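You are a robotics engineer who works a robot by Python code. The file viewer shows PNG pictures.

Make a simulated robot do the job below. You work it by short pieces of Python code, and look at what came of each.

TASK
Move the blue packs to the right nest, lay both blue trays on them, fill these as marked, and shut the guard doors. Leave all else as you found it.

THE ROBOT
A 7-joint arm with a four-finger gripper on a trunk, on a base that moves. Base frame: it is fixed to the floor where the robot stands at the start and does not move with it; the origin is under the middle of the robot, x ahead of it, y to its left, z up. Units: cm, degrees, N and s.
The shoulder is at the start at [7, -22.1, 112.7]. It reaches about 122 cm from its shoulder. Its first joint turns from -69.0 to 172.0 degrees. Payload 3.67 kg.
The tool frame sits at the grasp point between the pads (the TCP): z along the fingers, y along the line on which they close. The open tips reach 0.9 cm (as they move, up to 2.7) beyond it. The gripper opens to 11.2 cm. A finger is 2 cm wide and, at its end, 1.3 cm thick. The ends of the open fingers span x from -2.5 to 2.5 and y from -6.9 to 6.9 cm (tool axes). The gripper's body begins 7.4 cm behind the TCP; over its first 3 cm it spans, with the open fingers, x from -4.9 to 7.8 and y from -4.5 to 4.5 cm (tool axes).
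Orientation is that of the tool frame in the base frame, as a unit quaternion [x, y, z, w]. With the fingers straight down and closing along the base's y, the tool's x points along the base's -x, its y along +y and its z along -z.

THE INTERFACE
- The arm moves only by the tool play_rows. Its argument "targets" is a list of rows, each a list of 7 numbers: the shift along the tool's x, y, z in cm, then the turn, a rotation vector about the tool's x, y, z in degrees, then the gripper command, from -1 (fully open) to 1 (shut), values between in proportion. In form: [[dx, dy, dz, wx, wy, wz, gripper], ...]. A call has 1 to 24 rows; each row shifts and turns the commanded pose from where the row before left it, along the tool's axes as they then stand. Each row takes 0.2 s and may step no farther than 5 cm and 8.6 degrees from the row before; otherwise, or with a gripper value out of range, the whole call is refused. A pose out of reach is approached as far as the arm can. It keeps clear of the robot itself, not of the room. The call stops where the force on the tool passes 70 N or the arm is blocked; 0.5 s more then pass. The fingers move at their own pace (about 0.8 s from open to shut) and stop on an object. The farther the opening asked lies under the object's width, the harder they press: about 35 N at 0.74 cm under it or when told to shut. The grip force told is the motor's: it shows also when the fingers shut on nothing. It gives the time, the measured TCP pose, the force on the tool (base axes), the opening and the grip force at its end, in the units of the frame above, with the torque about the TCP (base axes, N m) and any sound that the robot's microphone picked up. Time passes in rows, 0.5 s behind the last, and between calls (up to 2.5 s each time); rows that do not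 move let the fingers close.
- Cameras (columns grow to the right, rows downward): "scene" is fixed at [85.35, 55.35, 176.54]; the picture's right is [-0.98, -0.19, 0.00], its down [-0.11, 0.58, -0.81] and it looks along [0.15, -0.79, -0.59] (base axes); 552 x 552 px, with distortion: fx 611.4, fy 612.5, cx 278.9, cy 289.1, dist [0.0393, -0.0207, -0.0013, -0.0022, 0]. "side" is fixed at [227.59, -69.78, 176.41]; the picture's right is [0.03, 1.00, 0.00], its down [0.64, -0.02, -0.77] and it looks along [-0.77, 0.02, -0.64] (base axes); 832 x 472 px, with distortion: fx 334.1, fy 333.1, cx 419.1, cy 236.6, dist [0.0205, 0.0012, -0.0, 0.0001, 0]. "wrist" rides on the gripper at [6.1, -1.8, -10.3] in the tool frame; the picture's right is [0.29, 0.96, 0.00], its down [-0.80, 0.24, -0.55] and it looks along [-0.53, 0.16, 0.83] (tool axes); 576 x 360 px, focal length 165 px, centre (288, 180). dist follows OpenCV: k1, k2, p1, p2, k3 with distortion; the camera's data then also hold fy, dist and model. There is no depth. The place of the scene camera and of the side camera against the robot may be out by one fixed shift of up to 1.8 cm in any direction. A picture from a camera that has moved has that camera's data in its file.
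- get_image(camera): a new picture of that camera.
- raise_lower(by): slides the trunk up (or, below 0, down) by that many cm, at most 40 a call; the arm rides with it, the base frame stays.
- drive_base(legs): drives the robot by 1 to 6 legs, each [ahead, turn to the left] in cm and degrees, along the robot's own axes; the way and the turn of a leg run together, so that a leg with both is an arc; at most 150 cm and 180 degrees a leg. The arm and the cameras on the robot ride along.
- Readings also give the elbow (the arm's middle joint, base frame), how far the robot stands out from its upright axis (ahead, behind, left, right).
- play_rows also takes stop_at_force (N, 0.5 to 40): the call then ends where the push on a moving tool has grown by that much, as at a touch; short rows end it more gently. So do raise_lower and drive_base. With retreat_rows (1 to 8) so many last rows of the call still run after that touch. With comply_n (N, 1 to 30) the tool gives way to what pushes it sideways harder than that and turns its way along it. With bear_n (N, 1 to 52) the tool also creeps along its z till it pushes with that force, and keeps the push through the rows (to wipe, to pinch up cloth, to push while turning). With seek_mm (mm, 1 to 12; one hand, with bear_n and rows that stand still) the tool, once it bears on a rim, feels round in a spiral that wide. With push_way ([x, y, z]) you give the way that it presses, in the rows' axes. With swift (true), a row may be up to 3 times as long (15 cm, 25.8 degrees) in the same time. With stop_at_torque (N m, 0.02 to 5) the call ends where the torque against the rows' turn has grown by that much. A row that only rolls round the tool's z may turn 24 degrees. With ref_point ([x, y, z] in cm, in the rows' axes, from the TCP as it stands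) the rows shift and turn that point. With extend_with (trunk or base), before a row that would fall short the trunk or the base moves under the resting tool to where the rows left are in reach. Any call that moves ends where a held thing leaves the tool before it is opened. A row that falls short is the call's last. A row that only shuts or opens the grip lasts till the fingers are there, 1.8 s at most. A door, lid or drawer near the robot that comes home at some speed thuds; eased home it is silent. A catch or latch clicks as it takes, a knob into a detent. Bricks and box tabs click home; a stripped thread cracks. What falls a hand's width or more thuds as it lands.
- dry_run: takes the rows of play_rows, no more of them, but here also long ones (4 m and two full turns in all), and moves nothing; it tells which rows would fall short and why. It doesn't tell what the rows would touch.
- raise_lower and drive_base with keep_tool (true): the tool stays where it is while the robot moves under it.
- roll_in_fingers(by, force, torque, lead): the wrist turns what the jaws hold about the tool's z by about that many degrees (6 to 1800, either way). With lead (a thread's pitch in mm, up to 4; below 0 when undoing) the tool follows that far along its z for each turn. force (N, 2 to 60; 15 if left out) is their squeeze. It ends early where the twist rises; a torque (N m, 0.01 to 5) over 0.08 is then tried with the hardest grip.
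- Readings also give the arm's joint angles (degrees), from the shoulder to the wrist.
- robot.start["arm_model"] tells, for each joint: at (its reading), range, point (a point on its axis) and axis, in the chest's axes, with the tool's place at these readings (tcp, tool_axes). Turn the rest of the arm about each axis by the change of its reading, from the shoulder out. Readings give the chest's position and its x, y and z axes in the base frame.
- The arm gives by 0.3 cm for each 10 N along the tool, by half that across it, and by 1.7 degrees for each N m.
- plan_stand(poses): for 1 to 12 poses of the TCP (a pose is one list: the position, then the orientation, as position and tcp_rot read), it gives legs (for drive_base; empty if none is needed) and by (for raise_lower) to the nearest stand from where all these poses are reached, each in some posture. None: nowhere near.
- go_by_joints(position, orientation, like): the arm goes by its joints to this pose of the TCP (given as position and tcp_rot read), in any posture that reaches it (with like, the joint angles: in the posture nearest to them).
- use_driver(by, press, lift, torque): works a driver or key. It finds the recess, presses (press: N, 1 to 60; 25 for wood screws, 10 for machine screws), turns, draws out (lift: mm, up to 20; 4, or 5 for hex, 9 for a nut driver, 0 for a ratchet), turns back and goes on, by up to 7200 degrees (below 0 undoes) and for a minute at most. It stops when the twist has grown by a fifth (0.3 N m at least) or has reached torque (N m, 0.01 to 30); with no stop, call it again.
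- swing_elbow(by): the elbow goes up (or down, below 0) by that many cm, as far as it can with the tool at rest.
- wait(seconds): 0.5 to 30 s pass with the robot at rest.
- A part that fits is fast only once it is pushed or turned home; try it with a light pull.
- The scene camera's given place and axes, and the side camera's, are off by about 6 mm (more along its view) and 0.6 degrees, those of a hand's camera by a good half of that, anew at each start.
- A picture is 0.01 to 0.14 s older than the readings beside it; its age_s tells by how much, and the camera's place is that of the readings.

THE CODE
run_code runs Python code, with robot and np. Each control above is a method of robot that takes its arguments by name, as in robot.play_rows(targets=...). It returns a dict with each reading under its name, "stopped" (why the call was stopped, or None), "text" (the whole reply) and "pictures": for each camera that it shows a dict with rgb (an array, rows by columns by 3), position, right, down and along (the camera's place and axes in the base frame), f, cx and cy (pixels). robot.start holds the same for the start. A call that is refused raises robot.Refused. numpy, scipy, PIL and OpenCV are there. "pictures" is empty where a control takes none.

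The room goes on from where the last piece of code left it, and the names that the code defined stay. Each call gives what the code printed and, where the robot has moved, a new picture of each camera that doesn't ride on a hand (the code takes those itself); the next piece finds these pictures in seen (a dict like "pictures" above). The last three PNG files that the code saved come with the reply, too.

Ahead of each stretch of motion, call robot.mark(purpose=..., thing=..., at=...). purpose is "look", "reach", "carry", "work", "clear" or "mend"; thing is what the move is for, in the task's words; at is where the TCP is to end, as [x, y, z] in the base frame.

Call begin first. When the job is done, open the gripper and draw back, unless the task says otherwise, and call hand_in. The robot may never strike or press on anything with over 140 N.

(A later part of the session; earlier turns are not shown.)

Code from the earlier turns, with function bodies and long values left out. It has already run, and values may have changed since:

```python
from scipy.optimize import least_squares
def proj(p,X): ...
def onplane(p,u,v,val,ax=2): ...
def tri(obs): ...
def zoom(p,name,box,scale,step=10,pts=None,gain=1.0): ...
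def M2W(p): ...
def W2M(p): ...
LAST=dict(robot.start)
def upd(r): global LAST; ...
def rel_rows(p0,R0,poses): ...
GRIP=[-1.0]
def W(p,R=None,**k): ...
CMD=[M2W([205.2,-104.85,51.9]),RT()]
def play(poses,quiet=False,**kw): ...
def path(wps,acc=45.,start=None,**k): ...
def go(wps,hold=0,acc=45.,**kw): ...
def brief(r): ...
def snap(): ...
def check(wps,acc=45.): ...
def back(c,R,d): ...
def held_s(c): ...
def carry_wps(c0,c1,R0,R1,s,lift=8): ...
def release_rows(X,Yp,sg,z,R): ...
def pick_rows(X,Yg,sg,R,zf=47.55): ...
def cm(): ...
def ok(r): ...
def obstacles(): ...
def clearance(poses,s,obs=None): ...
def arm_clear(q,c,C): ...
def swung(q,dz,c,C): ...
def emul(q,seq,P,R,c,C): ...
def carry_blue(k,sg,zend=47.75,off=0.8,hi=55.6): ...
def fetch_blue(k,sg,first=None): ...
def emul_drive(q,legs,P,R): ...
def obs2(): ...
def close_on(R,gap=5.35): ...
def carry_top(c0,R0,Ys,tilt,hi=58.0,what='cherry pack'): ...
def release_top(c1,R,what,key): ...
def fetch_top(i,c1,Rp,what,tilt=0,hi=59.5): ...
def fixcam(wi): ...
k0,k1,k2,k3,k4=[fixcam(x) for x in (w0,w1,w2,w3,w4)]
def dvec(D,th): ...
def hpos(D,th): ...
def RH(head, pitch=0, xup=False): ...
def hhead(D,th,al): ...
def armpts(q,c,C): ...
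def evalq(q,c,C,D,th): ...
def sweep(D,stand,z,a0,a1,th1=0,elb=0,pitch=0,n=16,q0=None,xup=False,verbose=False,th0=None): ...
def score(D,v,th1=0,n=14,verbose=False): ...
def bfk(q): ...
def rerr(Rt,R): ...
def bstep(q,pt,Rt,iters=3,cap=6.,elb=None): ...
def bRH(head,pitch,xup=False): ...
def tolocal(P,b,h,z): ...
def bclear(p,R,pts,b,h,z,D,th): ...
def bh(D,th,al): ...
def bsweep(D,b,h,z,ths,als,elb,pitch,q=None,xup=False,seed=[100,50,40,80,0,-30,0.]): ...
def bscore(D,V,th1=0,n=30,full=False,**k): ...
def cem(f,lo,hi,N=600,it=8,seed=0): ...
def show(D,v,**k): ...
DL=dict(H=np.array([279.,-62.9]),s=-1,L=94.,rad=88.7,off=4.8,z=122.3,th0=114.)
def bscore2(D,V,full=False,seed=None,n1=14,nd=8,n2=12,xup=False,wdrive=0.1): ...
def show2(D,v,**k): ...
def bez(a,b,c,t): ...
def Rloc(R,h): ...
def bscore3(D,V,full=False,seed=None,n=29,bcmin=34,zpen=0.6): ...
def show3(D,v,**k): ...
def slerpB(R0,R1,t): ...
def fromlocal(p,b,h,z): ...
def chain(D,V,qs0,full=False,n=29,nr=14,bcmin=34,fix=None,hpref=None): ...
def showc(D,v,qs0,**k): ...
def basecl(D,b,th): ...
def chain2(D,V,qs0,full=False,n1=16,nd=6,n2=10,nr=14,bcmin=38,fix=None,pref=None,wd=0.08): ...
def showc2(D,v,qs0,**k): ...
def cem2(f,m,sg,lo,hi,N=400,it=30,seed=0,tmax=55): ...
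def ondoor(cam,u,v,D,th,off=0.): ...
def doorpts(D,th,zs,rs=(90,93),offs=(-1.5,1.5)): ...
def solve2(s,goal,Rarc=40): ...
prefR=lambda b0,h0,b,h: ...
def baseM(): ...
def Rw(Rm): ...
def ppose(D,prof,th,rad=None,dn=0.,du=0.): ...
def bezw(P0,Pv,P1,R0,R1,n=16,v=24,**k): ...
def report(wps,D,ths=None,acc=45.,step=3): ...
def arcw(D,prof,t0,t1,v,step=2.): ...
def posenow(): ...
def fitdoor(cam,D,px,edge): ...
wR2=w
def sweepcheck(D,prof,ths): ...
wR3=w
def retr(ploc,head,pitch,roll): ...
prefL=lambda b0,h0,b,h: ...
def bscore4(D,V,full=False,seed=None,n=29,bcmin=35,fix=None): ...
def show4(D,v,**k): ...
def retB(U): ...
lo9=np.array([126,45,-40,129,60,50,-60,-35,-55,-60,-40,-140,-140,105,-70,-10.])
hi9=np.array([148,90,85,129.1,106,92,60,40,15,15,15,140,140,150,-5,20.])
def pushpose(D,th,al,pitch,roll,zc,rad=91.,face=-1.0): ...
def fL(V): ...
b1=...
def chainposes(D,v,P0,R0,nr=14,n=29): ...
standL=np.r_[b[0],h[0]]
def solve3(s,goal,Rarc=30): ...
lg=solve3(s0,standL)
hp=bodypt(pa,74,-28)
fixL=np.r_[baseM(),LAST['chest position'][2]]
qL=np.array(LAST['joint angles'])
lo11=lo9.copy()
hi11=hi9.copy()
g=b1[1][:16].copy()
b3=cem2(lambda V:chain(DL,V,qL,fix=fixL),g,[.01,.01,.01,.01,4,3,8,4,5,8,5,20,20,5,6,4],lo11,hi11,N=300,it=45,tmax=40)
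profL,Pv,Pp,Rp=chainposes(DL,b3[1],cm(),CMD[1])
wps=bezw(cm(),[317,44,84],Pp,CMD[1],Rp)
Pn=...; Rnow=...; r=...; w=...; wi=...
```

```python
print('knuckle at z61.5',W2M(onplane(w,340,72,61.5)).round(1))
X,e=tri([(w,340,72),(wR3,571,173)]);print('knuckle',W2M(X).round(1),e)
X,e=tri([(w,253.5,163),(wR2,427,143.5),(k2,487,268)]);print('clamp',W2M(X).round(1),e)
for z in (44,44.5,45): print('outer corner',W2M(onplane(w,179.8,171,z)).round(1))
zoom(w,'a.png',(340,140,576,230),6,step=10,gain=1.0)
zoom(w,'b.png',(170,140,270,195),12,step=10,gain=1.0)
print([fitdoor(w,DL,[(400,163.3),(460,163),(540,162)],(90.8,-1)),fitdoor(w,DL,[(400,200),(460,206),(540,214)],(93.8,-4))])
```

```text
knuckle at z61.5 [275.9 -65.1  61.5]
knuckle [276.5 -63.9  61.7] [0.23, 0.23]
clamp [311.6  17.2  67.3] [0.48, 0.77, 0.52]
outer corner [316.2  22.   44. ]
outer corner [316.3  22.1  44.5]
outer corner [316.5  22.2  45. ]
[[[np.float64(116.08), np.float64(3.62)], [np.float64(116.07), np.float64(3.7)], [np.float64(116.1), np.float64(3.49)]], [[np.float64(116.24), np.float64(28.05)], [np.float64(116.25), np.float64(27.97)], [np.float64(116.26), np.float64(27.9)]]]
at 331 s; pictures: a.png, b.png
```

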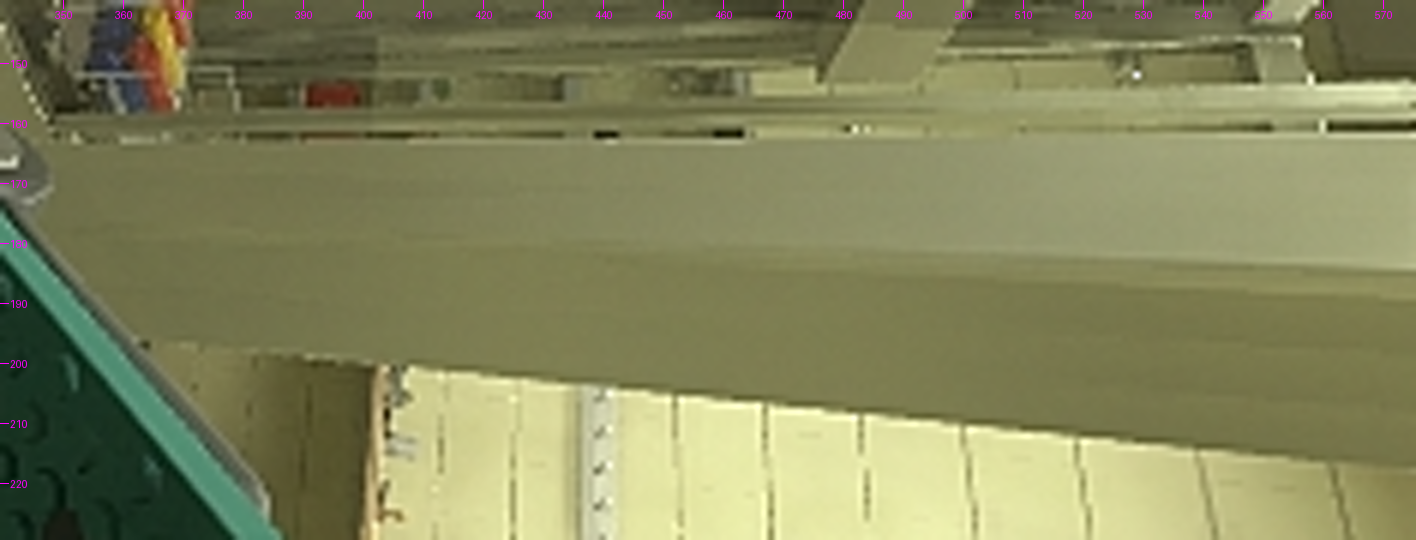

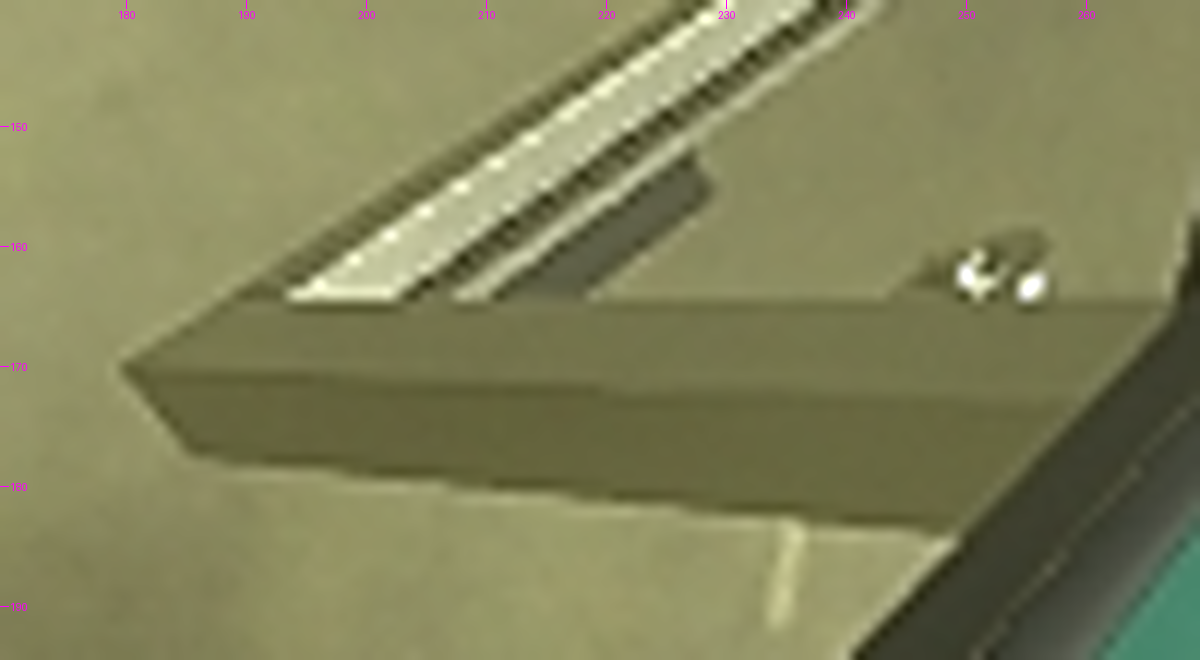

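```python
DL.update(L=94.1,th0=116.1)
profL,_,_,_=chainposes(DL,b3[1],cm(),CMD[1]);profL['ins']=np.interp(np.linspace(0,1,29),[0,.3,1],[4,2.3,2.3])
sweepcheck(DL,profL,np.r_[116.1,np.arange(112,-1,-8)])
P1,R1=ppose(DL,profL,116.1,dn=2.4);P2,R2=ppose(DL,profL,116.1)
wps=[W(P1,R1,v=16,b=2.0),W(P2,R2,v=6)]+arcw(DL,profL,116.1,84,lambda t:np.interp(-t,[-116,-112,-106],[7,14,21]))
ps=path(wps,acc=28);print(len(ps))
if check(wps,acc=28) and len(ps)<=24:
    robot.mark(purpose='work',thing='left guard door',at=[float(x) for x in ps[-1][0].round(1)])
    r=go(wps,acc=28)
    Pn,Rnow,wi=posenow();w=fixcam(wi);print('now',W2M(Pn).round(2),'cmd',cm().round(2))
    zoom(w,'a.png',(0,0,576,360),2.4,step=40,pts=proj(w,doorpts(DL,83,[44.5,66.5,80,90,95,100,110],rs=(91.1,94.1),offs=(-1,))))
```

```text
116.1 [ 99.   8. -16.  57. -39. -75. -98.] 0.0 [291.  42. 134.] [15.9 27.2 31.2]
112.0 [102.   5. -16.  67. -36. -76. -89.] 0.0 [290.  45. 137.] [16.3 26.3 28. ]
104.0 [106.   0. -17.  84. -31. -75. -75.] 0.0 [289.  49. 141.] [17.4 24.7 23.1]
96.0 [108.  -3. -16.  99. -25. -71. -63.] 0.0 [287.  52. 143.] [19.9 23.4 19.5]
88.0 [108.  -6. -15. 112. -19. -64. -53.] 0.0 [287.  55. 143.] [17.8 22.8 17.1]
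80.0 [105.  -7. -15. 124. -15. -53. -44.] 0.0 [287.  56. 139.] [15.4 22.8 16.1]
72.0 [ 97.  -6. -17. 133. -13. -39. -38.] 0.0 [288.  55. 132.] [14.5 23.5 11.1]
64.0 [ 84.  -4. -20. 139. -12. -21. -33.] 0.0 [288.  53. 120.] [17.7 20.4  5.2]
56.0 [ 67.   0. -24. 140. -12.  -4. -30.] 0.0 [284.  48. 106.] [23.6 20.4  3.7]
48.0 [ 50.   7. -27. 137. -10.  11. -29.] 0.0 [277.  40.  94.] [23.3 20.9  7.4]
40.0 [ 36.  15. -28. 128.  -9.  20. -29.] 0.0 [268.  31.  87.] [22.8 19.8 15.6]
32.0 [ 24.  22. -27. 117.  -8.  25. -28.] 0.0 [259.  22.  85.] [22.1 19.9 26.9]
24.0 [ 12.  29. -25. 103.  -7.  27. -27.] 0.0 [251.  14.  85.] [21.5 20.9 40.9]
16.0 [ -0.  36. -21.  86.  -6.  27. -25.] 0.0 [242.   7.  88.] [21.  22.4 57.6]
8.0 [-15.  41. -16.  65.  -4.  25. -22.] 0.0 [233.   2.  93.] [20.7 24.  50.6]
0.0 [-42.  44.  -8.  29.   2.  15. -17.] 0.0 [220.  -3. 104.] [20.5 25.8 24.2]
22
model: n 22 q [107.  -7. -15. 118. -17. -59. -48.] err 0.0 elbow [287.  55. 141.] min z 125 | dry: every row is in reach
t 336.0 stop None | M [267.8   28.53  89.21] F [0.5, -1.1, -0.2] Mo [0.01, 0.02, 0.01] gap 0.0 gf 28.4
   q [107.1, -6.5, -14.8, 118.2, -17.3, -58.6, -48.1] elbowM [287.  55. 142.] base [218.91, 83.06, 19.6] chest z 129.59 
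   meas-cmd [-0.14  0.09 -0.09] [ 0.1 -0.1  0.1]
now [267.78  28.43  89.39] cmd [267.94  28.44  89.3 ]
at 336 s; pictures: scene, side, a.png
```

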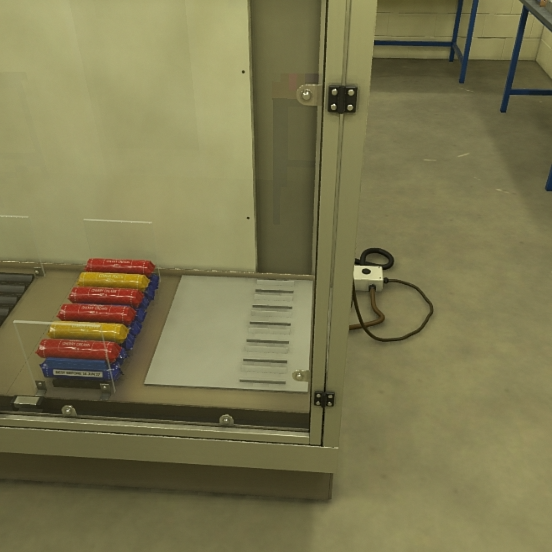

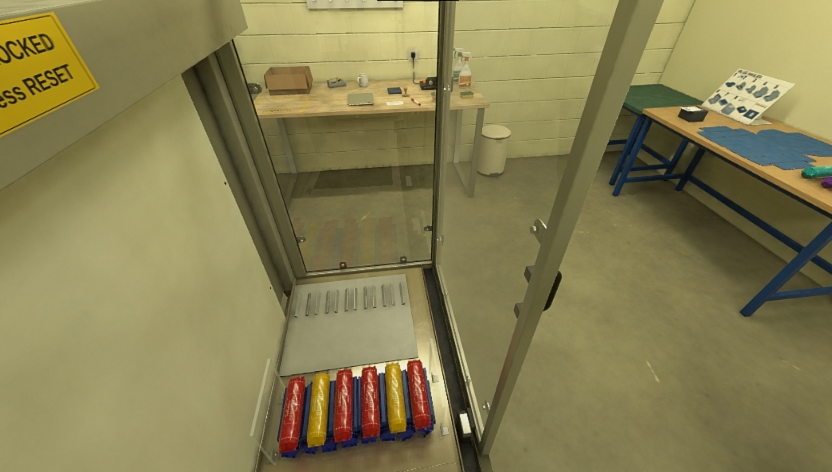

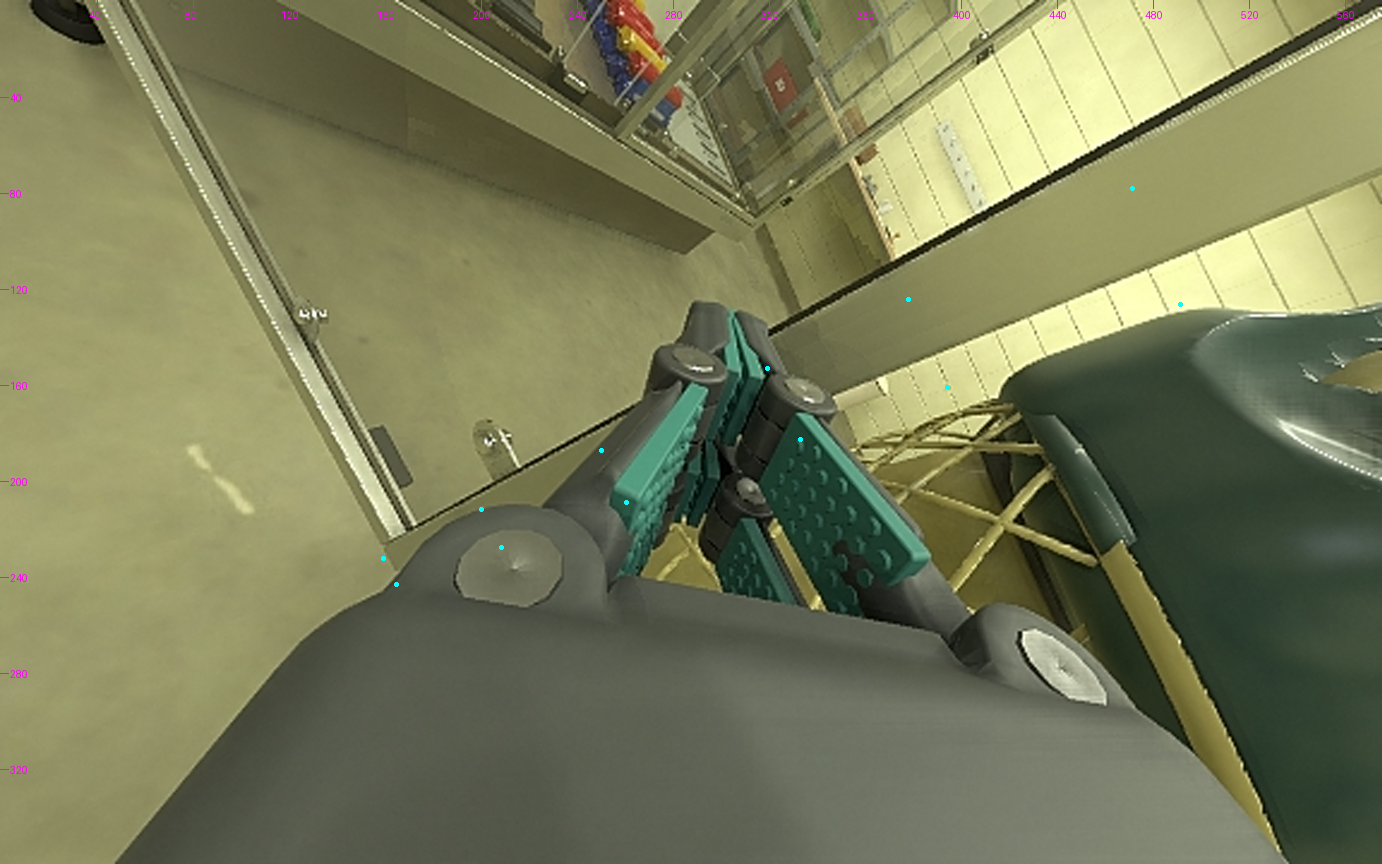

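```python
def lineerr(cam,P2,px):
    a,b=proj(cam,[M2W([*P2,z]) for z in (85,100)]);d=(b-a)/np.linalg.norm(b-a);return [float(np.cross(d,np.array(p)-a)) for p in px]
def fitst(cam,D,pin,pout,th0,extra=None):
    def f(v):
        u,n=dvec(D,v[0]);e=lineerr(cam,D['H']+(v[1]-3)*u-n,pin)+lineerr(cam,D['H']+v[1]*u-n,pout)
        if extra: e+=list(proj(cam,M2W([*(D['H']+(v[1]-3)*u-n),47.5]))[0]-extra)
        return e
    s=least_squares(f,[th0,94]);return s.x.round(2),s.fun.round(1)
print(fitst(w,DL,[(380,108),(480,53),(560,9.5)],[(380,152),(480,112),(560,78)],83.5))
print(fitst(w,DL,[(380,108),(480,53),(560,9.5)],[(380,152),(480,112),(560,78)],83.5,extra=(161,226)))
zoom(w,'a.png',(330,0,576,190),5,step=20,pts=proj(w,doorpts(DL,84,[90,95,98,100,103],rs=(90.6,93.6),offs=(-1,))))
print(LAST['stands out'])
```

```text
(array([82.84, 93.08]), array([ 0.4, -0.1, -0.2,  0.4,  0.7, -0.9]))
(array([82.93, 93.08]), array([ 0.6,  0.1,  0.2,  0.2,  0.5, -1.2,  0.7,  0.1]))
[64.7, 28.0, 30.0, 42.2]
at 336 s; pictures: a.png
```

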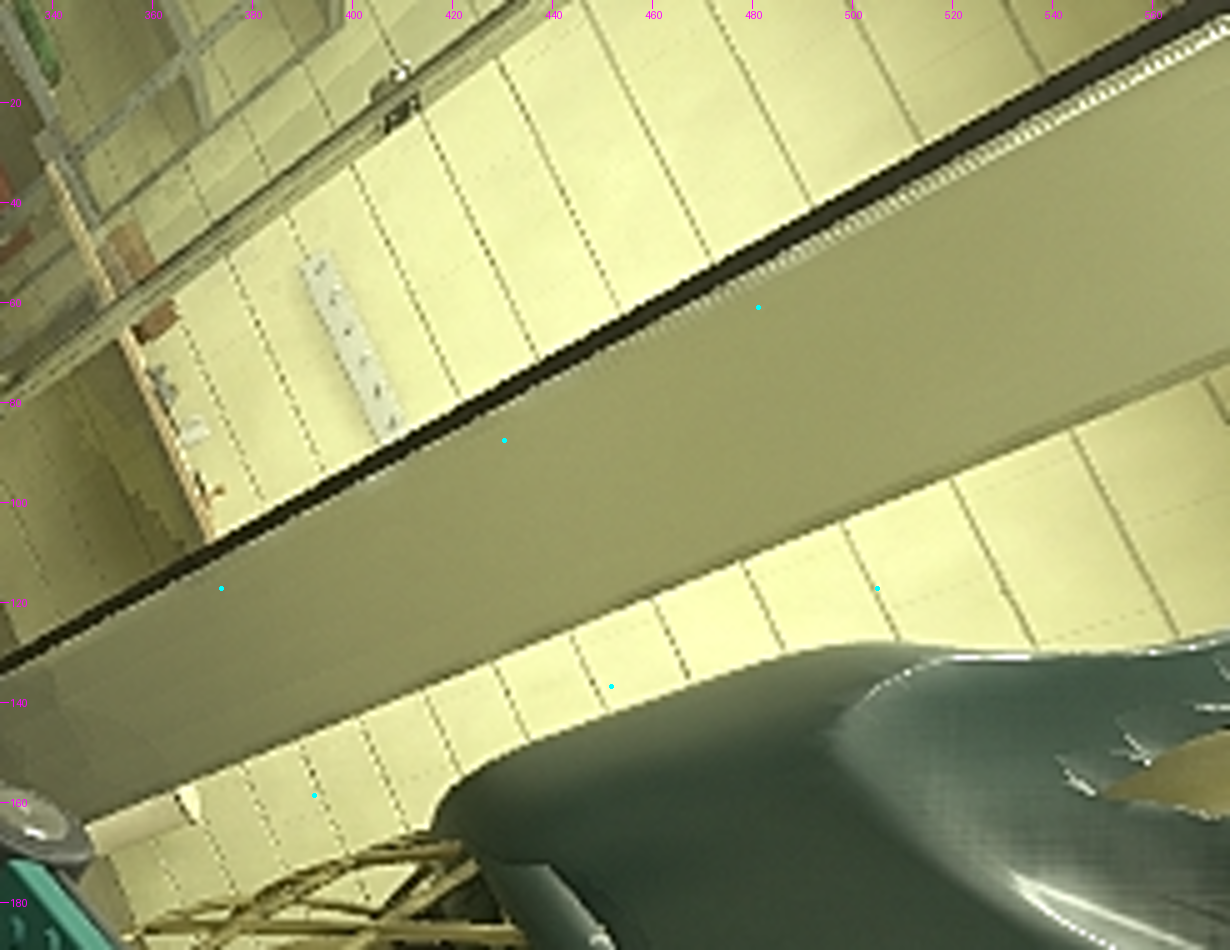

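```python
DL.update(H=np.array([276.2,-63.3]),L=93.9);profL['ins']=np.full(29,2.0)
wps=arcw(DL,profL,83.6,42,lambda t:np.interp(-t,[-83,-79,-75],[7,15,21]))
ps=path(wps,acc=26);print(len(ps));report(wps,DL,ths=42,acc=26)
if check(wps,acc=26) and len(ps)<=24:
    robot.mark(purpose='work',thing='left guard door',at=[float(x) for x in ps[-1][0].round(1)])
    r=go(wps,acc=26)
    Pn,Rnow,wi=posenow();w=fixcam(wi);print('now',W2M(Pn).round(2),'cmd',cm().round(2))
    zoom(w,'a.png',(0,0,576,360),2.4,step=40,pts=proj(w,doorpts(DL,41,[44.5,66.5,80,90,95,100,110],rs=(90.9,93.9),offs=(-1,))))
```

```text
21
0 [267.  28.  89.] [107.  -6. -15. 119. -17. -58. -48.] 0.0 [51. 23. 17.] 62.0
3 [261.  27.  89.] [104.  -7. -15. 124. -16. -52. -44.] 0.0 [51. 23. 16.] 57.1
6 [250.  25.  88.] [ 97.  -6. -17. 132. -14. -40. -38.] 0.0 [51. 24. 12.] 48.3
9 [239.  21.  88.] [ 86.  -4. -20. 138. -13. -24. -34.] 0.0 [51. 21.  6.] 37.7
12 [228.  16.  88.] [ 71.  -1. -24. 140. -12.  -8. -31.] 0.0 [47. 21.  4.] 26.5
15 [218.   9.  88.] [ 55.   5. -27. 138. -11.   7. -29.] 0.0 [35. 22.  6.] 14.8
18 [211.   2.  87.] [ 43.  11. -28. 132. -10.  16. -29.] 0.0 [25. 20. 12.] 4.6
20 [209.   0.  87.] [ 40.  13. -28. 131. -10.  18. -29.] 0.0 [23. 20. 13.] 2.2
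model: n 21 q [ 40.  13. -28. 131. -10.  18. -29.] err 0.0 elbow [271.  33.  89.] min z 89 | dry: every row is in reach
t 340.8 stop None | M [208.89   0.27  87.14] F [-0.7, -0.8, 0.9] Mo [0.0, 0.02, 0.0] gap 0.0 gf 28.8
   q [40.0, 12.6, -28.2, 131.1, -10.9, 17.7, -27.9] elbowM [271.  33.  88.] base [218.91, 83.06, 19.6] chest z 128.99 
   meas-cmd [-0.23  0.24 -0.34] [-0.2  0.2 -0.2]
now [2.0903e+02 1.9000e-01 8.7400e+01] cmd [2.0912e+02 3.0000e-02 8.7480e+01]
at 341 s; pictures: scene, side, a.png
```

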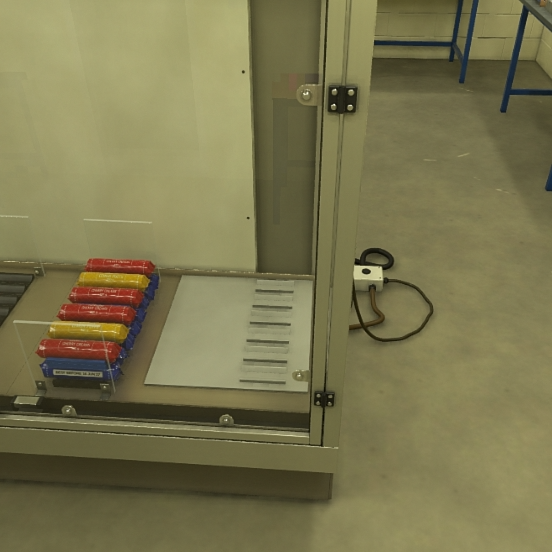

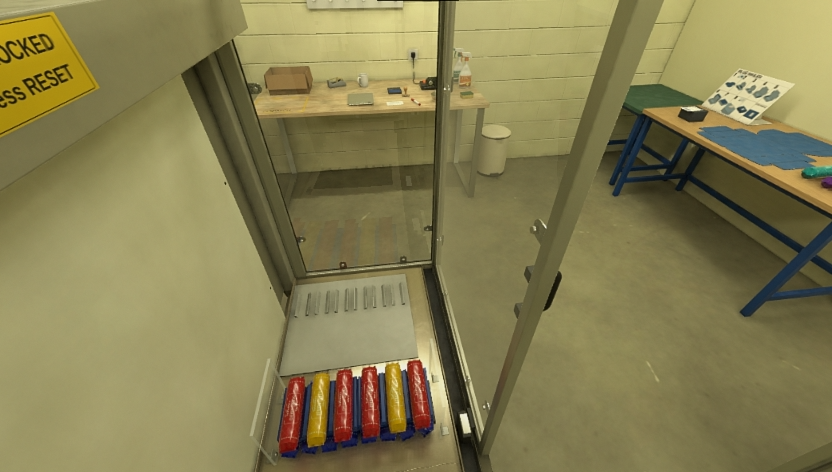

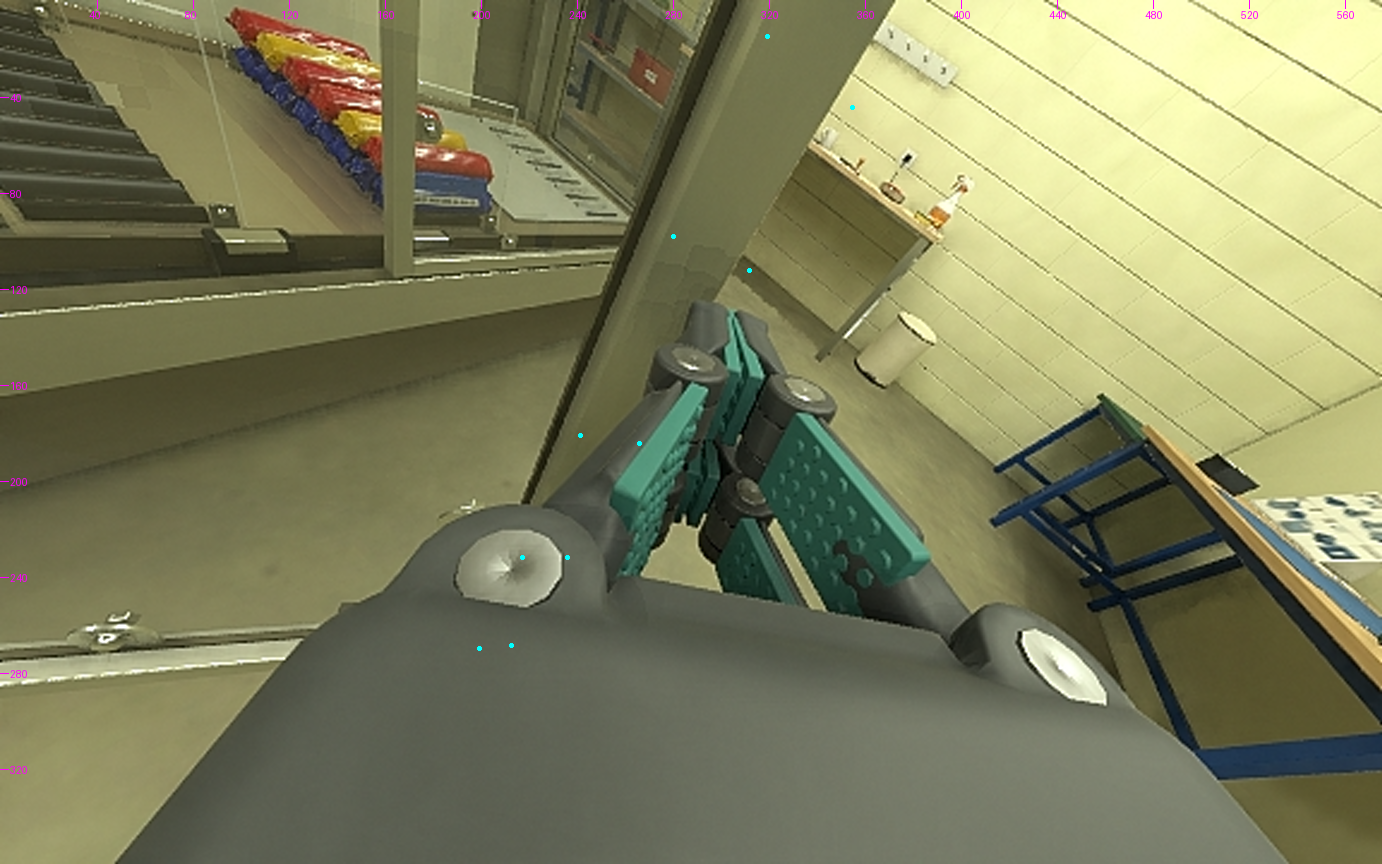

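```python
res=fitst(w,DL,[(308,0),(266,100),(223,205)],[(373,0),(343,50),(306,110)],41);print(res)
sweepcheck(DL,dict(profL,ins=np.full(29,3.0)),np.r_[42,np.arange(36,3,-8),2,0,-0.7])
```

```text
(array([41.78, 92.62]), array([-0. , -0.3,  0.5,  0. ,  0.2, -0.3]))
42.0 [ 41.  14. -29. 131. -12.  17. -29.] 0.0 [271.  32.  89.] [22.9 20.8 13.1]
36.0 [ 31.  20. -29. 123. -11.  22. -28.] 0.0 [265.  26.  86.] [22.5 20.5 20.7]
28.0 [ 19.  27. -28. 111. -10.  26. -27.] 0.0 [256.  17.  85.] [21.8 21.1 33.2]
20.0 [  8.  34. -25.  96.  -9.  27. -26.] 0.0 [248.  10.  87.] [21.2 22.3 48.3]
12.0 [ -5.  40. -20.  77.  -7.  26. -24.] 0.0 [239.   4.  90.] [20.8 23.8 60.5]
4.0 [-24.  44. -12.  52.  -5.  23. -20.] 0.0 [229.  -1.  97.] [20.6 25.3 42.1]
2.0 [-30.  45. -10.  44.  -3.  20. -18.] 0.0 [226.  -2.  99.] [20.6 25.7 35.5]
0.0 [-39.  45.  -7.  32.  -2.  17. -16.] 0.0 [222.  -3. 103.] [20.5 26.1 26.7]
-0.7 [-44.  45.  -6.  26.  -0.  14. -16.] 0.0 [220.  -4. 105.] [20.5 26.3 22.4]
at 341 s; pictures: none, as the robot has not moved
```

```python
print('right door bottom corners',[W2M(onplane(w,u,v,44.5)).round(1) for u,v in ((165.5,115.5),(172,114.5))],'left catch',[W2M(onplane(w,u,v,47)).round(1) for u,v in ((91,100),(119,99))])
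DL.update(H=np.array([277.3,-63.0]),L=93.5);profL['ins']=np.full(29,2.1)
d=W2M(Pn)[:2]-DL['H']
ths=np.linspace(44,38,61);e=[np.linalg.norm(ppose(DL,profL,t)[0]-W2M(Pn)) for t in ths];tnow=ths[int(np.argmin(e))];print(tnow,min(e))
wps=arcw(DL,profL,tnow-0.3,4,lambda t:np.interp(-t,[-41,-37,-33,-14,-6],[7,15,20,20,9]))
ps=path(wps,acc=24);print(len(ps))
if check(wps,acc=24) and len(ps)<=24:
    robot.mark(purpose='work',thing='left guard door',at=[float(x) for x in ps[-1][0].round(1)])
    r=go(wps,acc=24)
    Pn,Rnow,wi=posenow();w=fixcam(wi);print('now',W2M(Pn).round(2),'cmd',cm().round(2))
    zoom(w,'a.png',(0,0,576,360),2.4,step=40,pts=proj(w,doorpts(DL,3.7,[44.5,66.5,80,90,95,100,110],rs=(90.5,93.5),offs=(-1,))))
    B=robot.get_image(camera='side')['pictures']['side'];zoom(B,'b.png',(420,200,700,472),4,step=20,gain=1.2)
```

```text
right door bottom corners [array([181.7, -61.9,  44.5]), array([178.9, -62.2,  44.5])] left catch [array([200. , -69.1,  47. ]), array([192.8, -69.5,  47. ])]
41.4 1.2997345647277654
21
model: n 21 q [-22.  44. -13.  54.  -5.  23. -20.] err 0.0 elbow [230.  -1.  96.] min z 85 | dry: every row is in reach
t 346.1 stop None | M [186.73 -54.35  87.68] F [0.0, 0.2, -0.2] Mo [0.0, 0.04, 0.01] gap 0.0 gf 28.6
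   q [-21.4, 43.8, -13.8, 56.9, -3.8, 24.9, -20.8] elbowM [231.  -1.  96.] base [218.91, 83.06, 19.6] chest z 128.98 
   meas-cmd [-0.23  0.17 -0.01] [ 0.2  0.3 -0.1]
now [186.91 -54.59  87.77] cmd [186.96 -54.53  87.69]
at 346 s; pictures: scene, side, a.png, b.png
```

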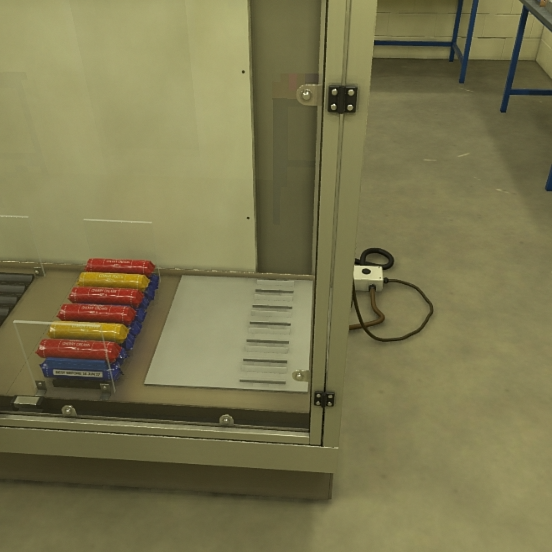

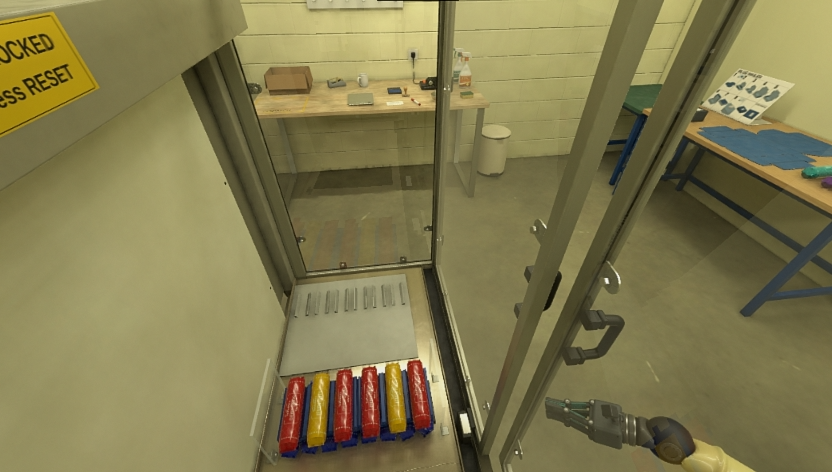

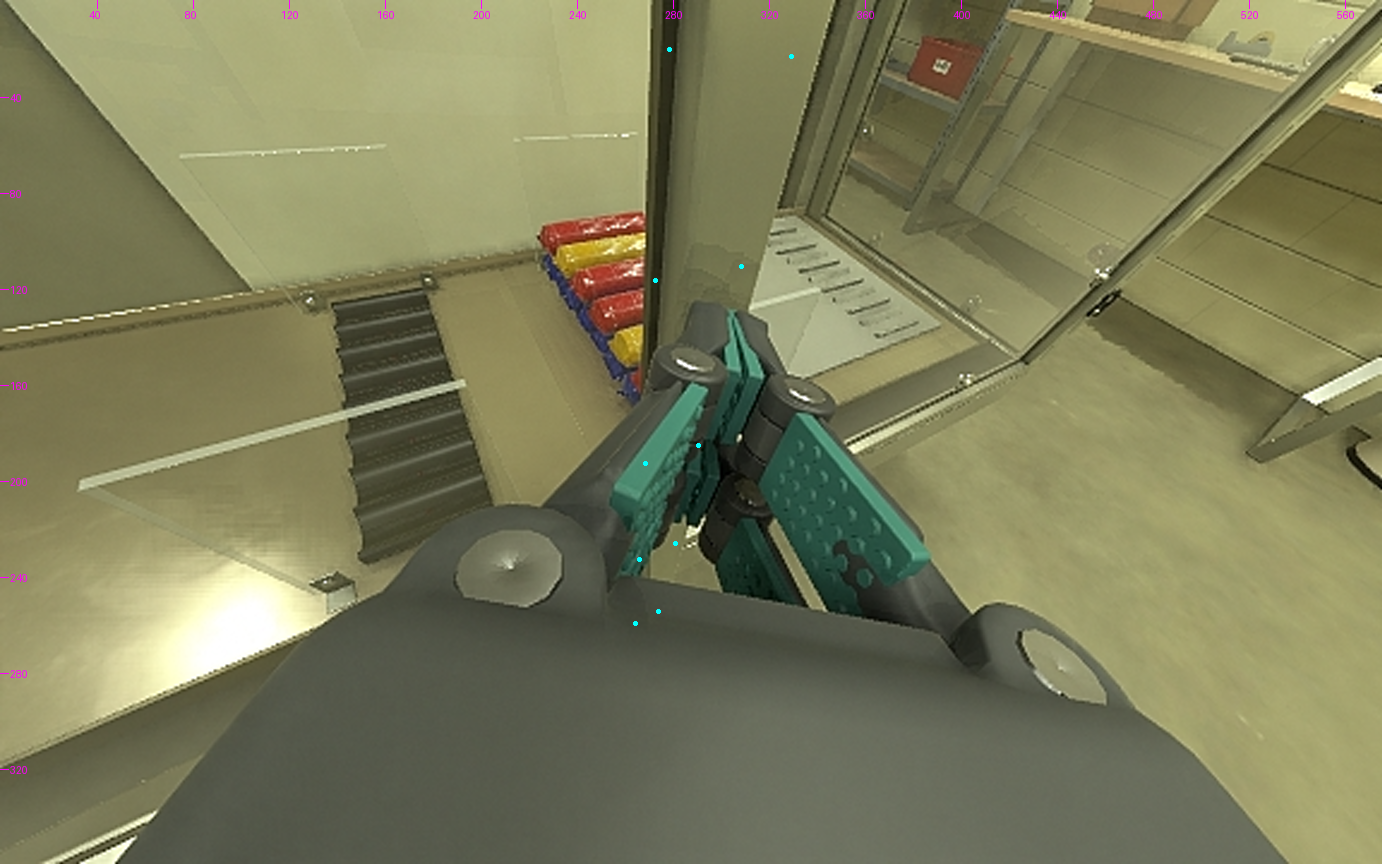

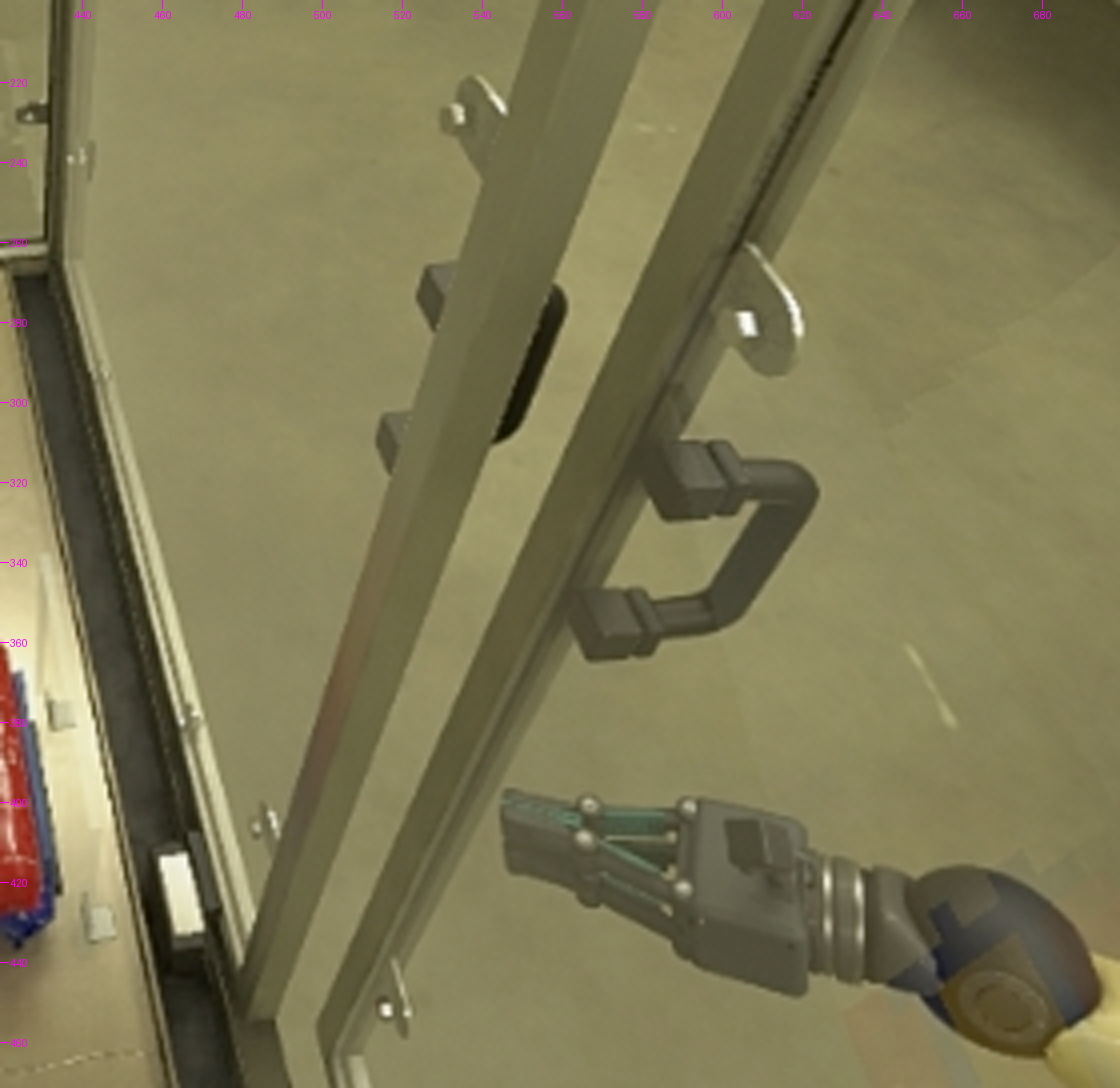

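```python
CMD[0],CMD[1]=Pn,Rnow
ths=np.r_[np.arange(3.7,1.2,-0.3),np.arange(1.05,-0.9,-0.16)]
ps=[]
for t in ths:
    P,R=ppose(DL,profL,t);ps.append((M2W(P),R,1.0))
print(W2M(ps[0][0]).round(2),W2M(ps[-1][0]).round(2))
txt=robot.dry_run(targets=rel_rows(CMD[0],CMD[1],ps))['text'];print(txt)
if txt.startswith('every row'):
    robot.mark(purpose='work',thing='left guard door',at=[float(x) for x in M2W(ppose(DL,profL,0)[0]).round(1)])
    r=play(ps,stop_at_force=15);print(r['text'])
    Pn,Rnow,wi=posenow();w=fixcam(wi)
    B=robot.get_image(camera='side')['pictures']['side'];zoom(B,'b.png',(420,200,700,472),4,step=20,gain=1.2)
    zoom(w,'a.png',(0,0,576,360),2.4,step=40)
```

```text
[186.92 -55.    87.69] [186.62 -62.21  87.71]
every row is in reach
t 351.3 stop stopped in row 22: the force on the tool changed by as much as was asked; the commanded pose now lies on the row's line, as far along as the tool got | M [186.54 -60.93  87.34] F [1.7, 9.8, 0.5] Mo [-0.19, 0.02, -0.04] gap 0.0 gf 28.4
   q [-37.9, 44.7, -9.6, 33.3, 2.4, 17.1, -18.2] elbowM [222.  -3. 102.] base [218.9, 83.06, 19.6] chest z 128.88 {'heard': 'click'}
   meas-cmd [0. 0. 0.] [0. 0. 0.]
clock: 351.3
position: [192.03, -40.43, 87.34]
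tcp_rot: [-0.389, 0.72, -0.376, -0.435]
wrist_force: [1.7, 9.8, 0.5]
moment: [-0.19, 0.02, -0.04]
finger_gap: 0.0
finger_force: 28.4
joint angles: [-37.9, 44.7, -9.6, 33.3, 2.4, 17.1, -18.2]
elbow: [221.17, 21.26, 101.89]
joints allow a turn about the tool's z of: [280.0, -270.0]
trunk travel left (down, up): [-73.6, 10.4]
robot x, y, heading: [218.9, 83.06, 19.6]
stands out: [28.0, 69.9, 30.0, 110.3]
chest position: [218.99, 83.03, 128.88]
chest axes: [[0.9427, 0.3335, -0.0001], [-0.3335, 0.9427, -0.0001], [0.0001, 0.0001, 1.0]]
heard: click
stopped in row 22: the force on the tool changed by as much as was asked; the commanded pose now lies on the row's line, as far along as the tool got
at 351 s; pictures: scene, side, b.png, a.png
```

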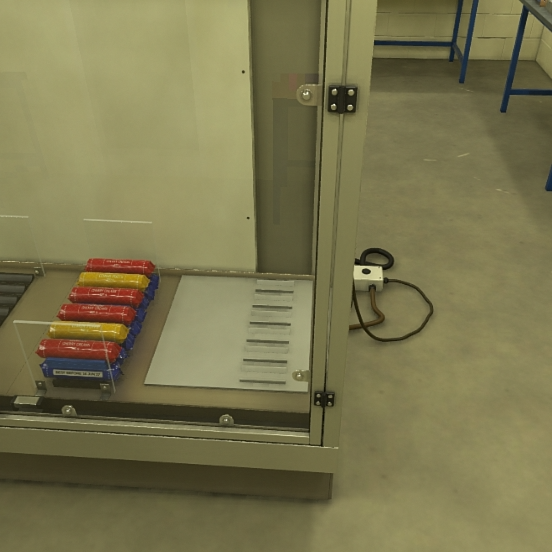

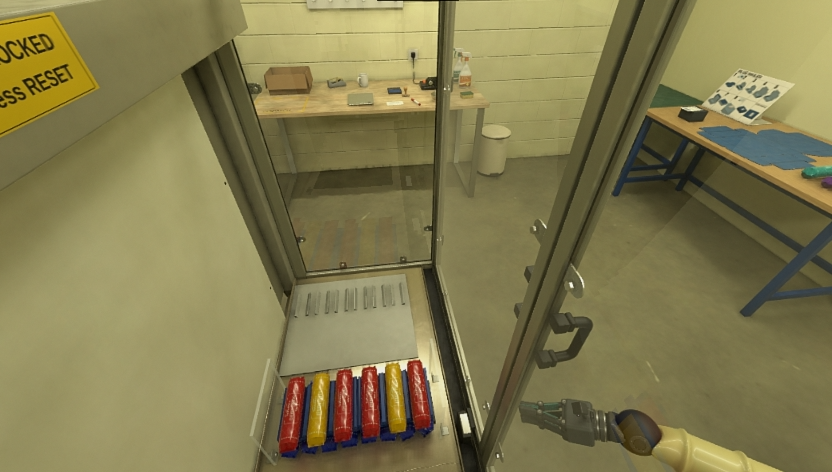

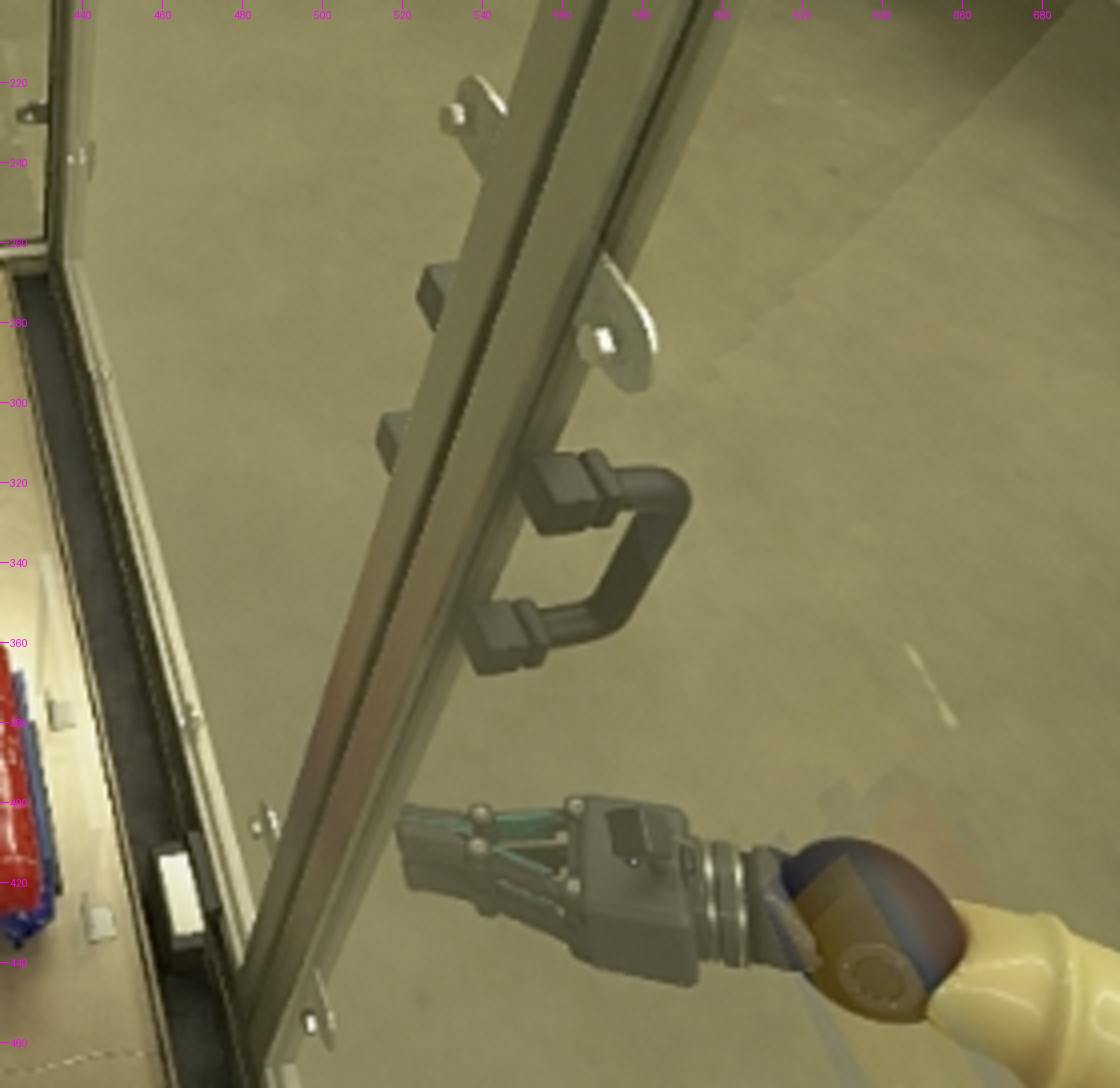

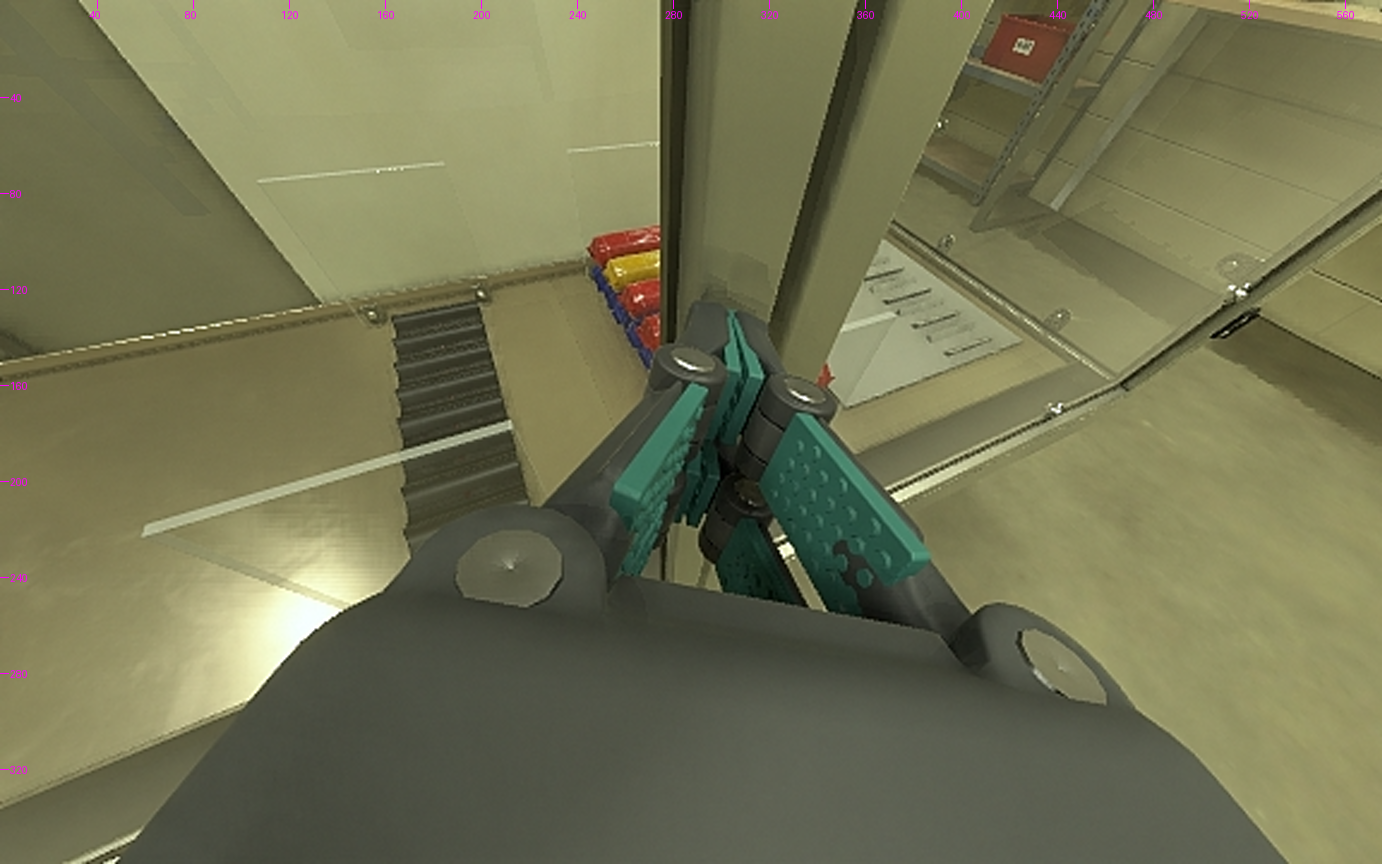

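```python
CMD[0],CMD[1]=Pn,Rnow;GRIP[0]=1.0
p=cm();wps=[W(p+[1.5,7,1],b=5,g=1.0),W(p+[14,40,0],g=-1.0)]
report(wps,DL,ths=0)
if check(wps):
    robot.mark(purpose='clear',thing='guard doors',at=[float(x) for x in wps[-1]['p'].round(1)])
    r=go(wps,hold=1);print(r['text'])
    Pn,Rnow,wi=posenow();w=fixcam(wi);zoom(w,'a.png',(0,0,576,360),2.4,step=40)
    B=robot.get_image(camera='side')['pictures']['side'];zoom(B,'b.png',(240,200,640,472),3.4,step=20,gain=1.2)
    A=robot.get_image(camera='scene')['pictures']['scene'];zoom(A,'c.png',(0,210,360,490),3.8,step=20,gain=1.2)
```

```text
0 [187. -60.  88.] [-35.  44. -11.  38.   2.  20. -19.] 0.0 [22. 26. 31.] 3.1
3 [190. -49.  88.] [-14.  39. -20.  70.   6.  35. -25.] 0.0 [33. 24. 52.] 14.0
6 [195. -37.  88.] [ -0.  32. -26.  92.  10.  45. -28.] 0.0 [45. 21. 52.] 26.2
9 [199. -25.  88.] [  9.  24. -27. 109.  15.  51. -29.] 0.0 [57. 18. 35.] 38.3
11 [200. -21.  87.] [ 12.  21. -27. 114.  16.  53. -29.] 0.0 [60. 17. 30.] 41.9
model: n 12 q [ 12.  21. -27. 114.  16.  53. -29.] err 0.0 elbow [250.  21.  81.] min z 81 | dry: every row is in reach
t 355.0 stop None | M [200.62 -21.36  87.36] F [1.5, 1.1, -0.1] Mo [-0.03, -0.03, -0.01] gap 11.17 gf 0.2
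   q [12.2, 21.8, -27.2, 113.9, 15.6, 52.8, -29.5] elbowM [250.  20.  82.] base [218.91, 83.07, 19.6] chest z 128.82 
   meas-cmd [ 0.14 -0.26 -0.12] [ 0.3 -0.1 -0.2]
clock: 355.0
position: [201.75, 0.43, 87.36]
tcp_rot: [-0.387, 0.723, -0.373, -0.434]
wrist_force: [1.5, 1.1, -0.1]
moment: [-0.03, -0.03, -0.01]
finger_gap: 11.17
finger_force: 0.2
joint angles: [12.2, 21.8, -27.2, 113.9, 15.6, 52.8, -29.5]
elbow: [246.19, 47.19, 81.53]
joints allow a turn about the tool's z of: [280.0, -80.0]
trunk travel left (down, up): [-73.6, 10.4]
robot x, y, heading: [218.91, 83.07, 19.6]
stands out: [28.0, 50.1, 30.0, 77.8]
chest position: [218.99, 83.05, 128.82]
chest axes: [[0.9427, 0.3336, 0.0], [-0.3336, 0.9427, 0.0007], [0.0002, -0.0007, 1.0]]
at 355 s; pictures: scene, side, a.png, b.png, c.png
```

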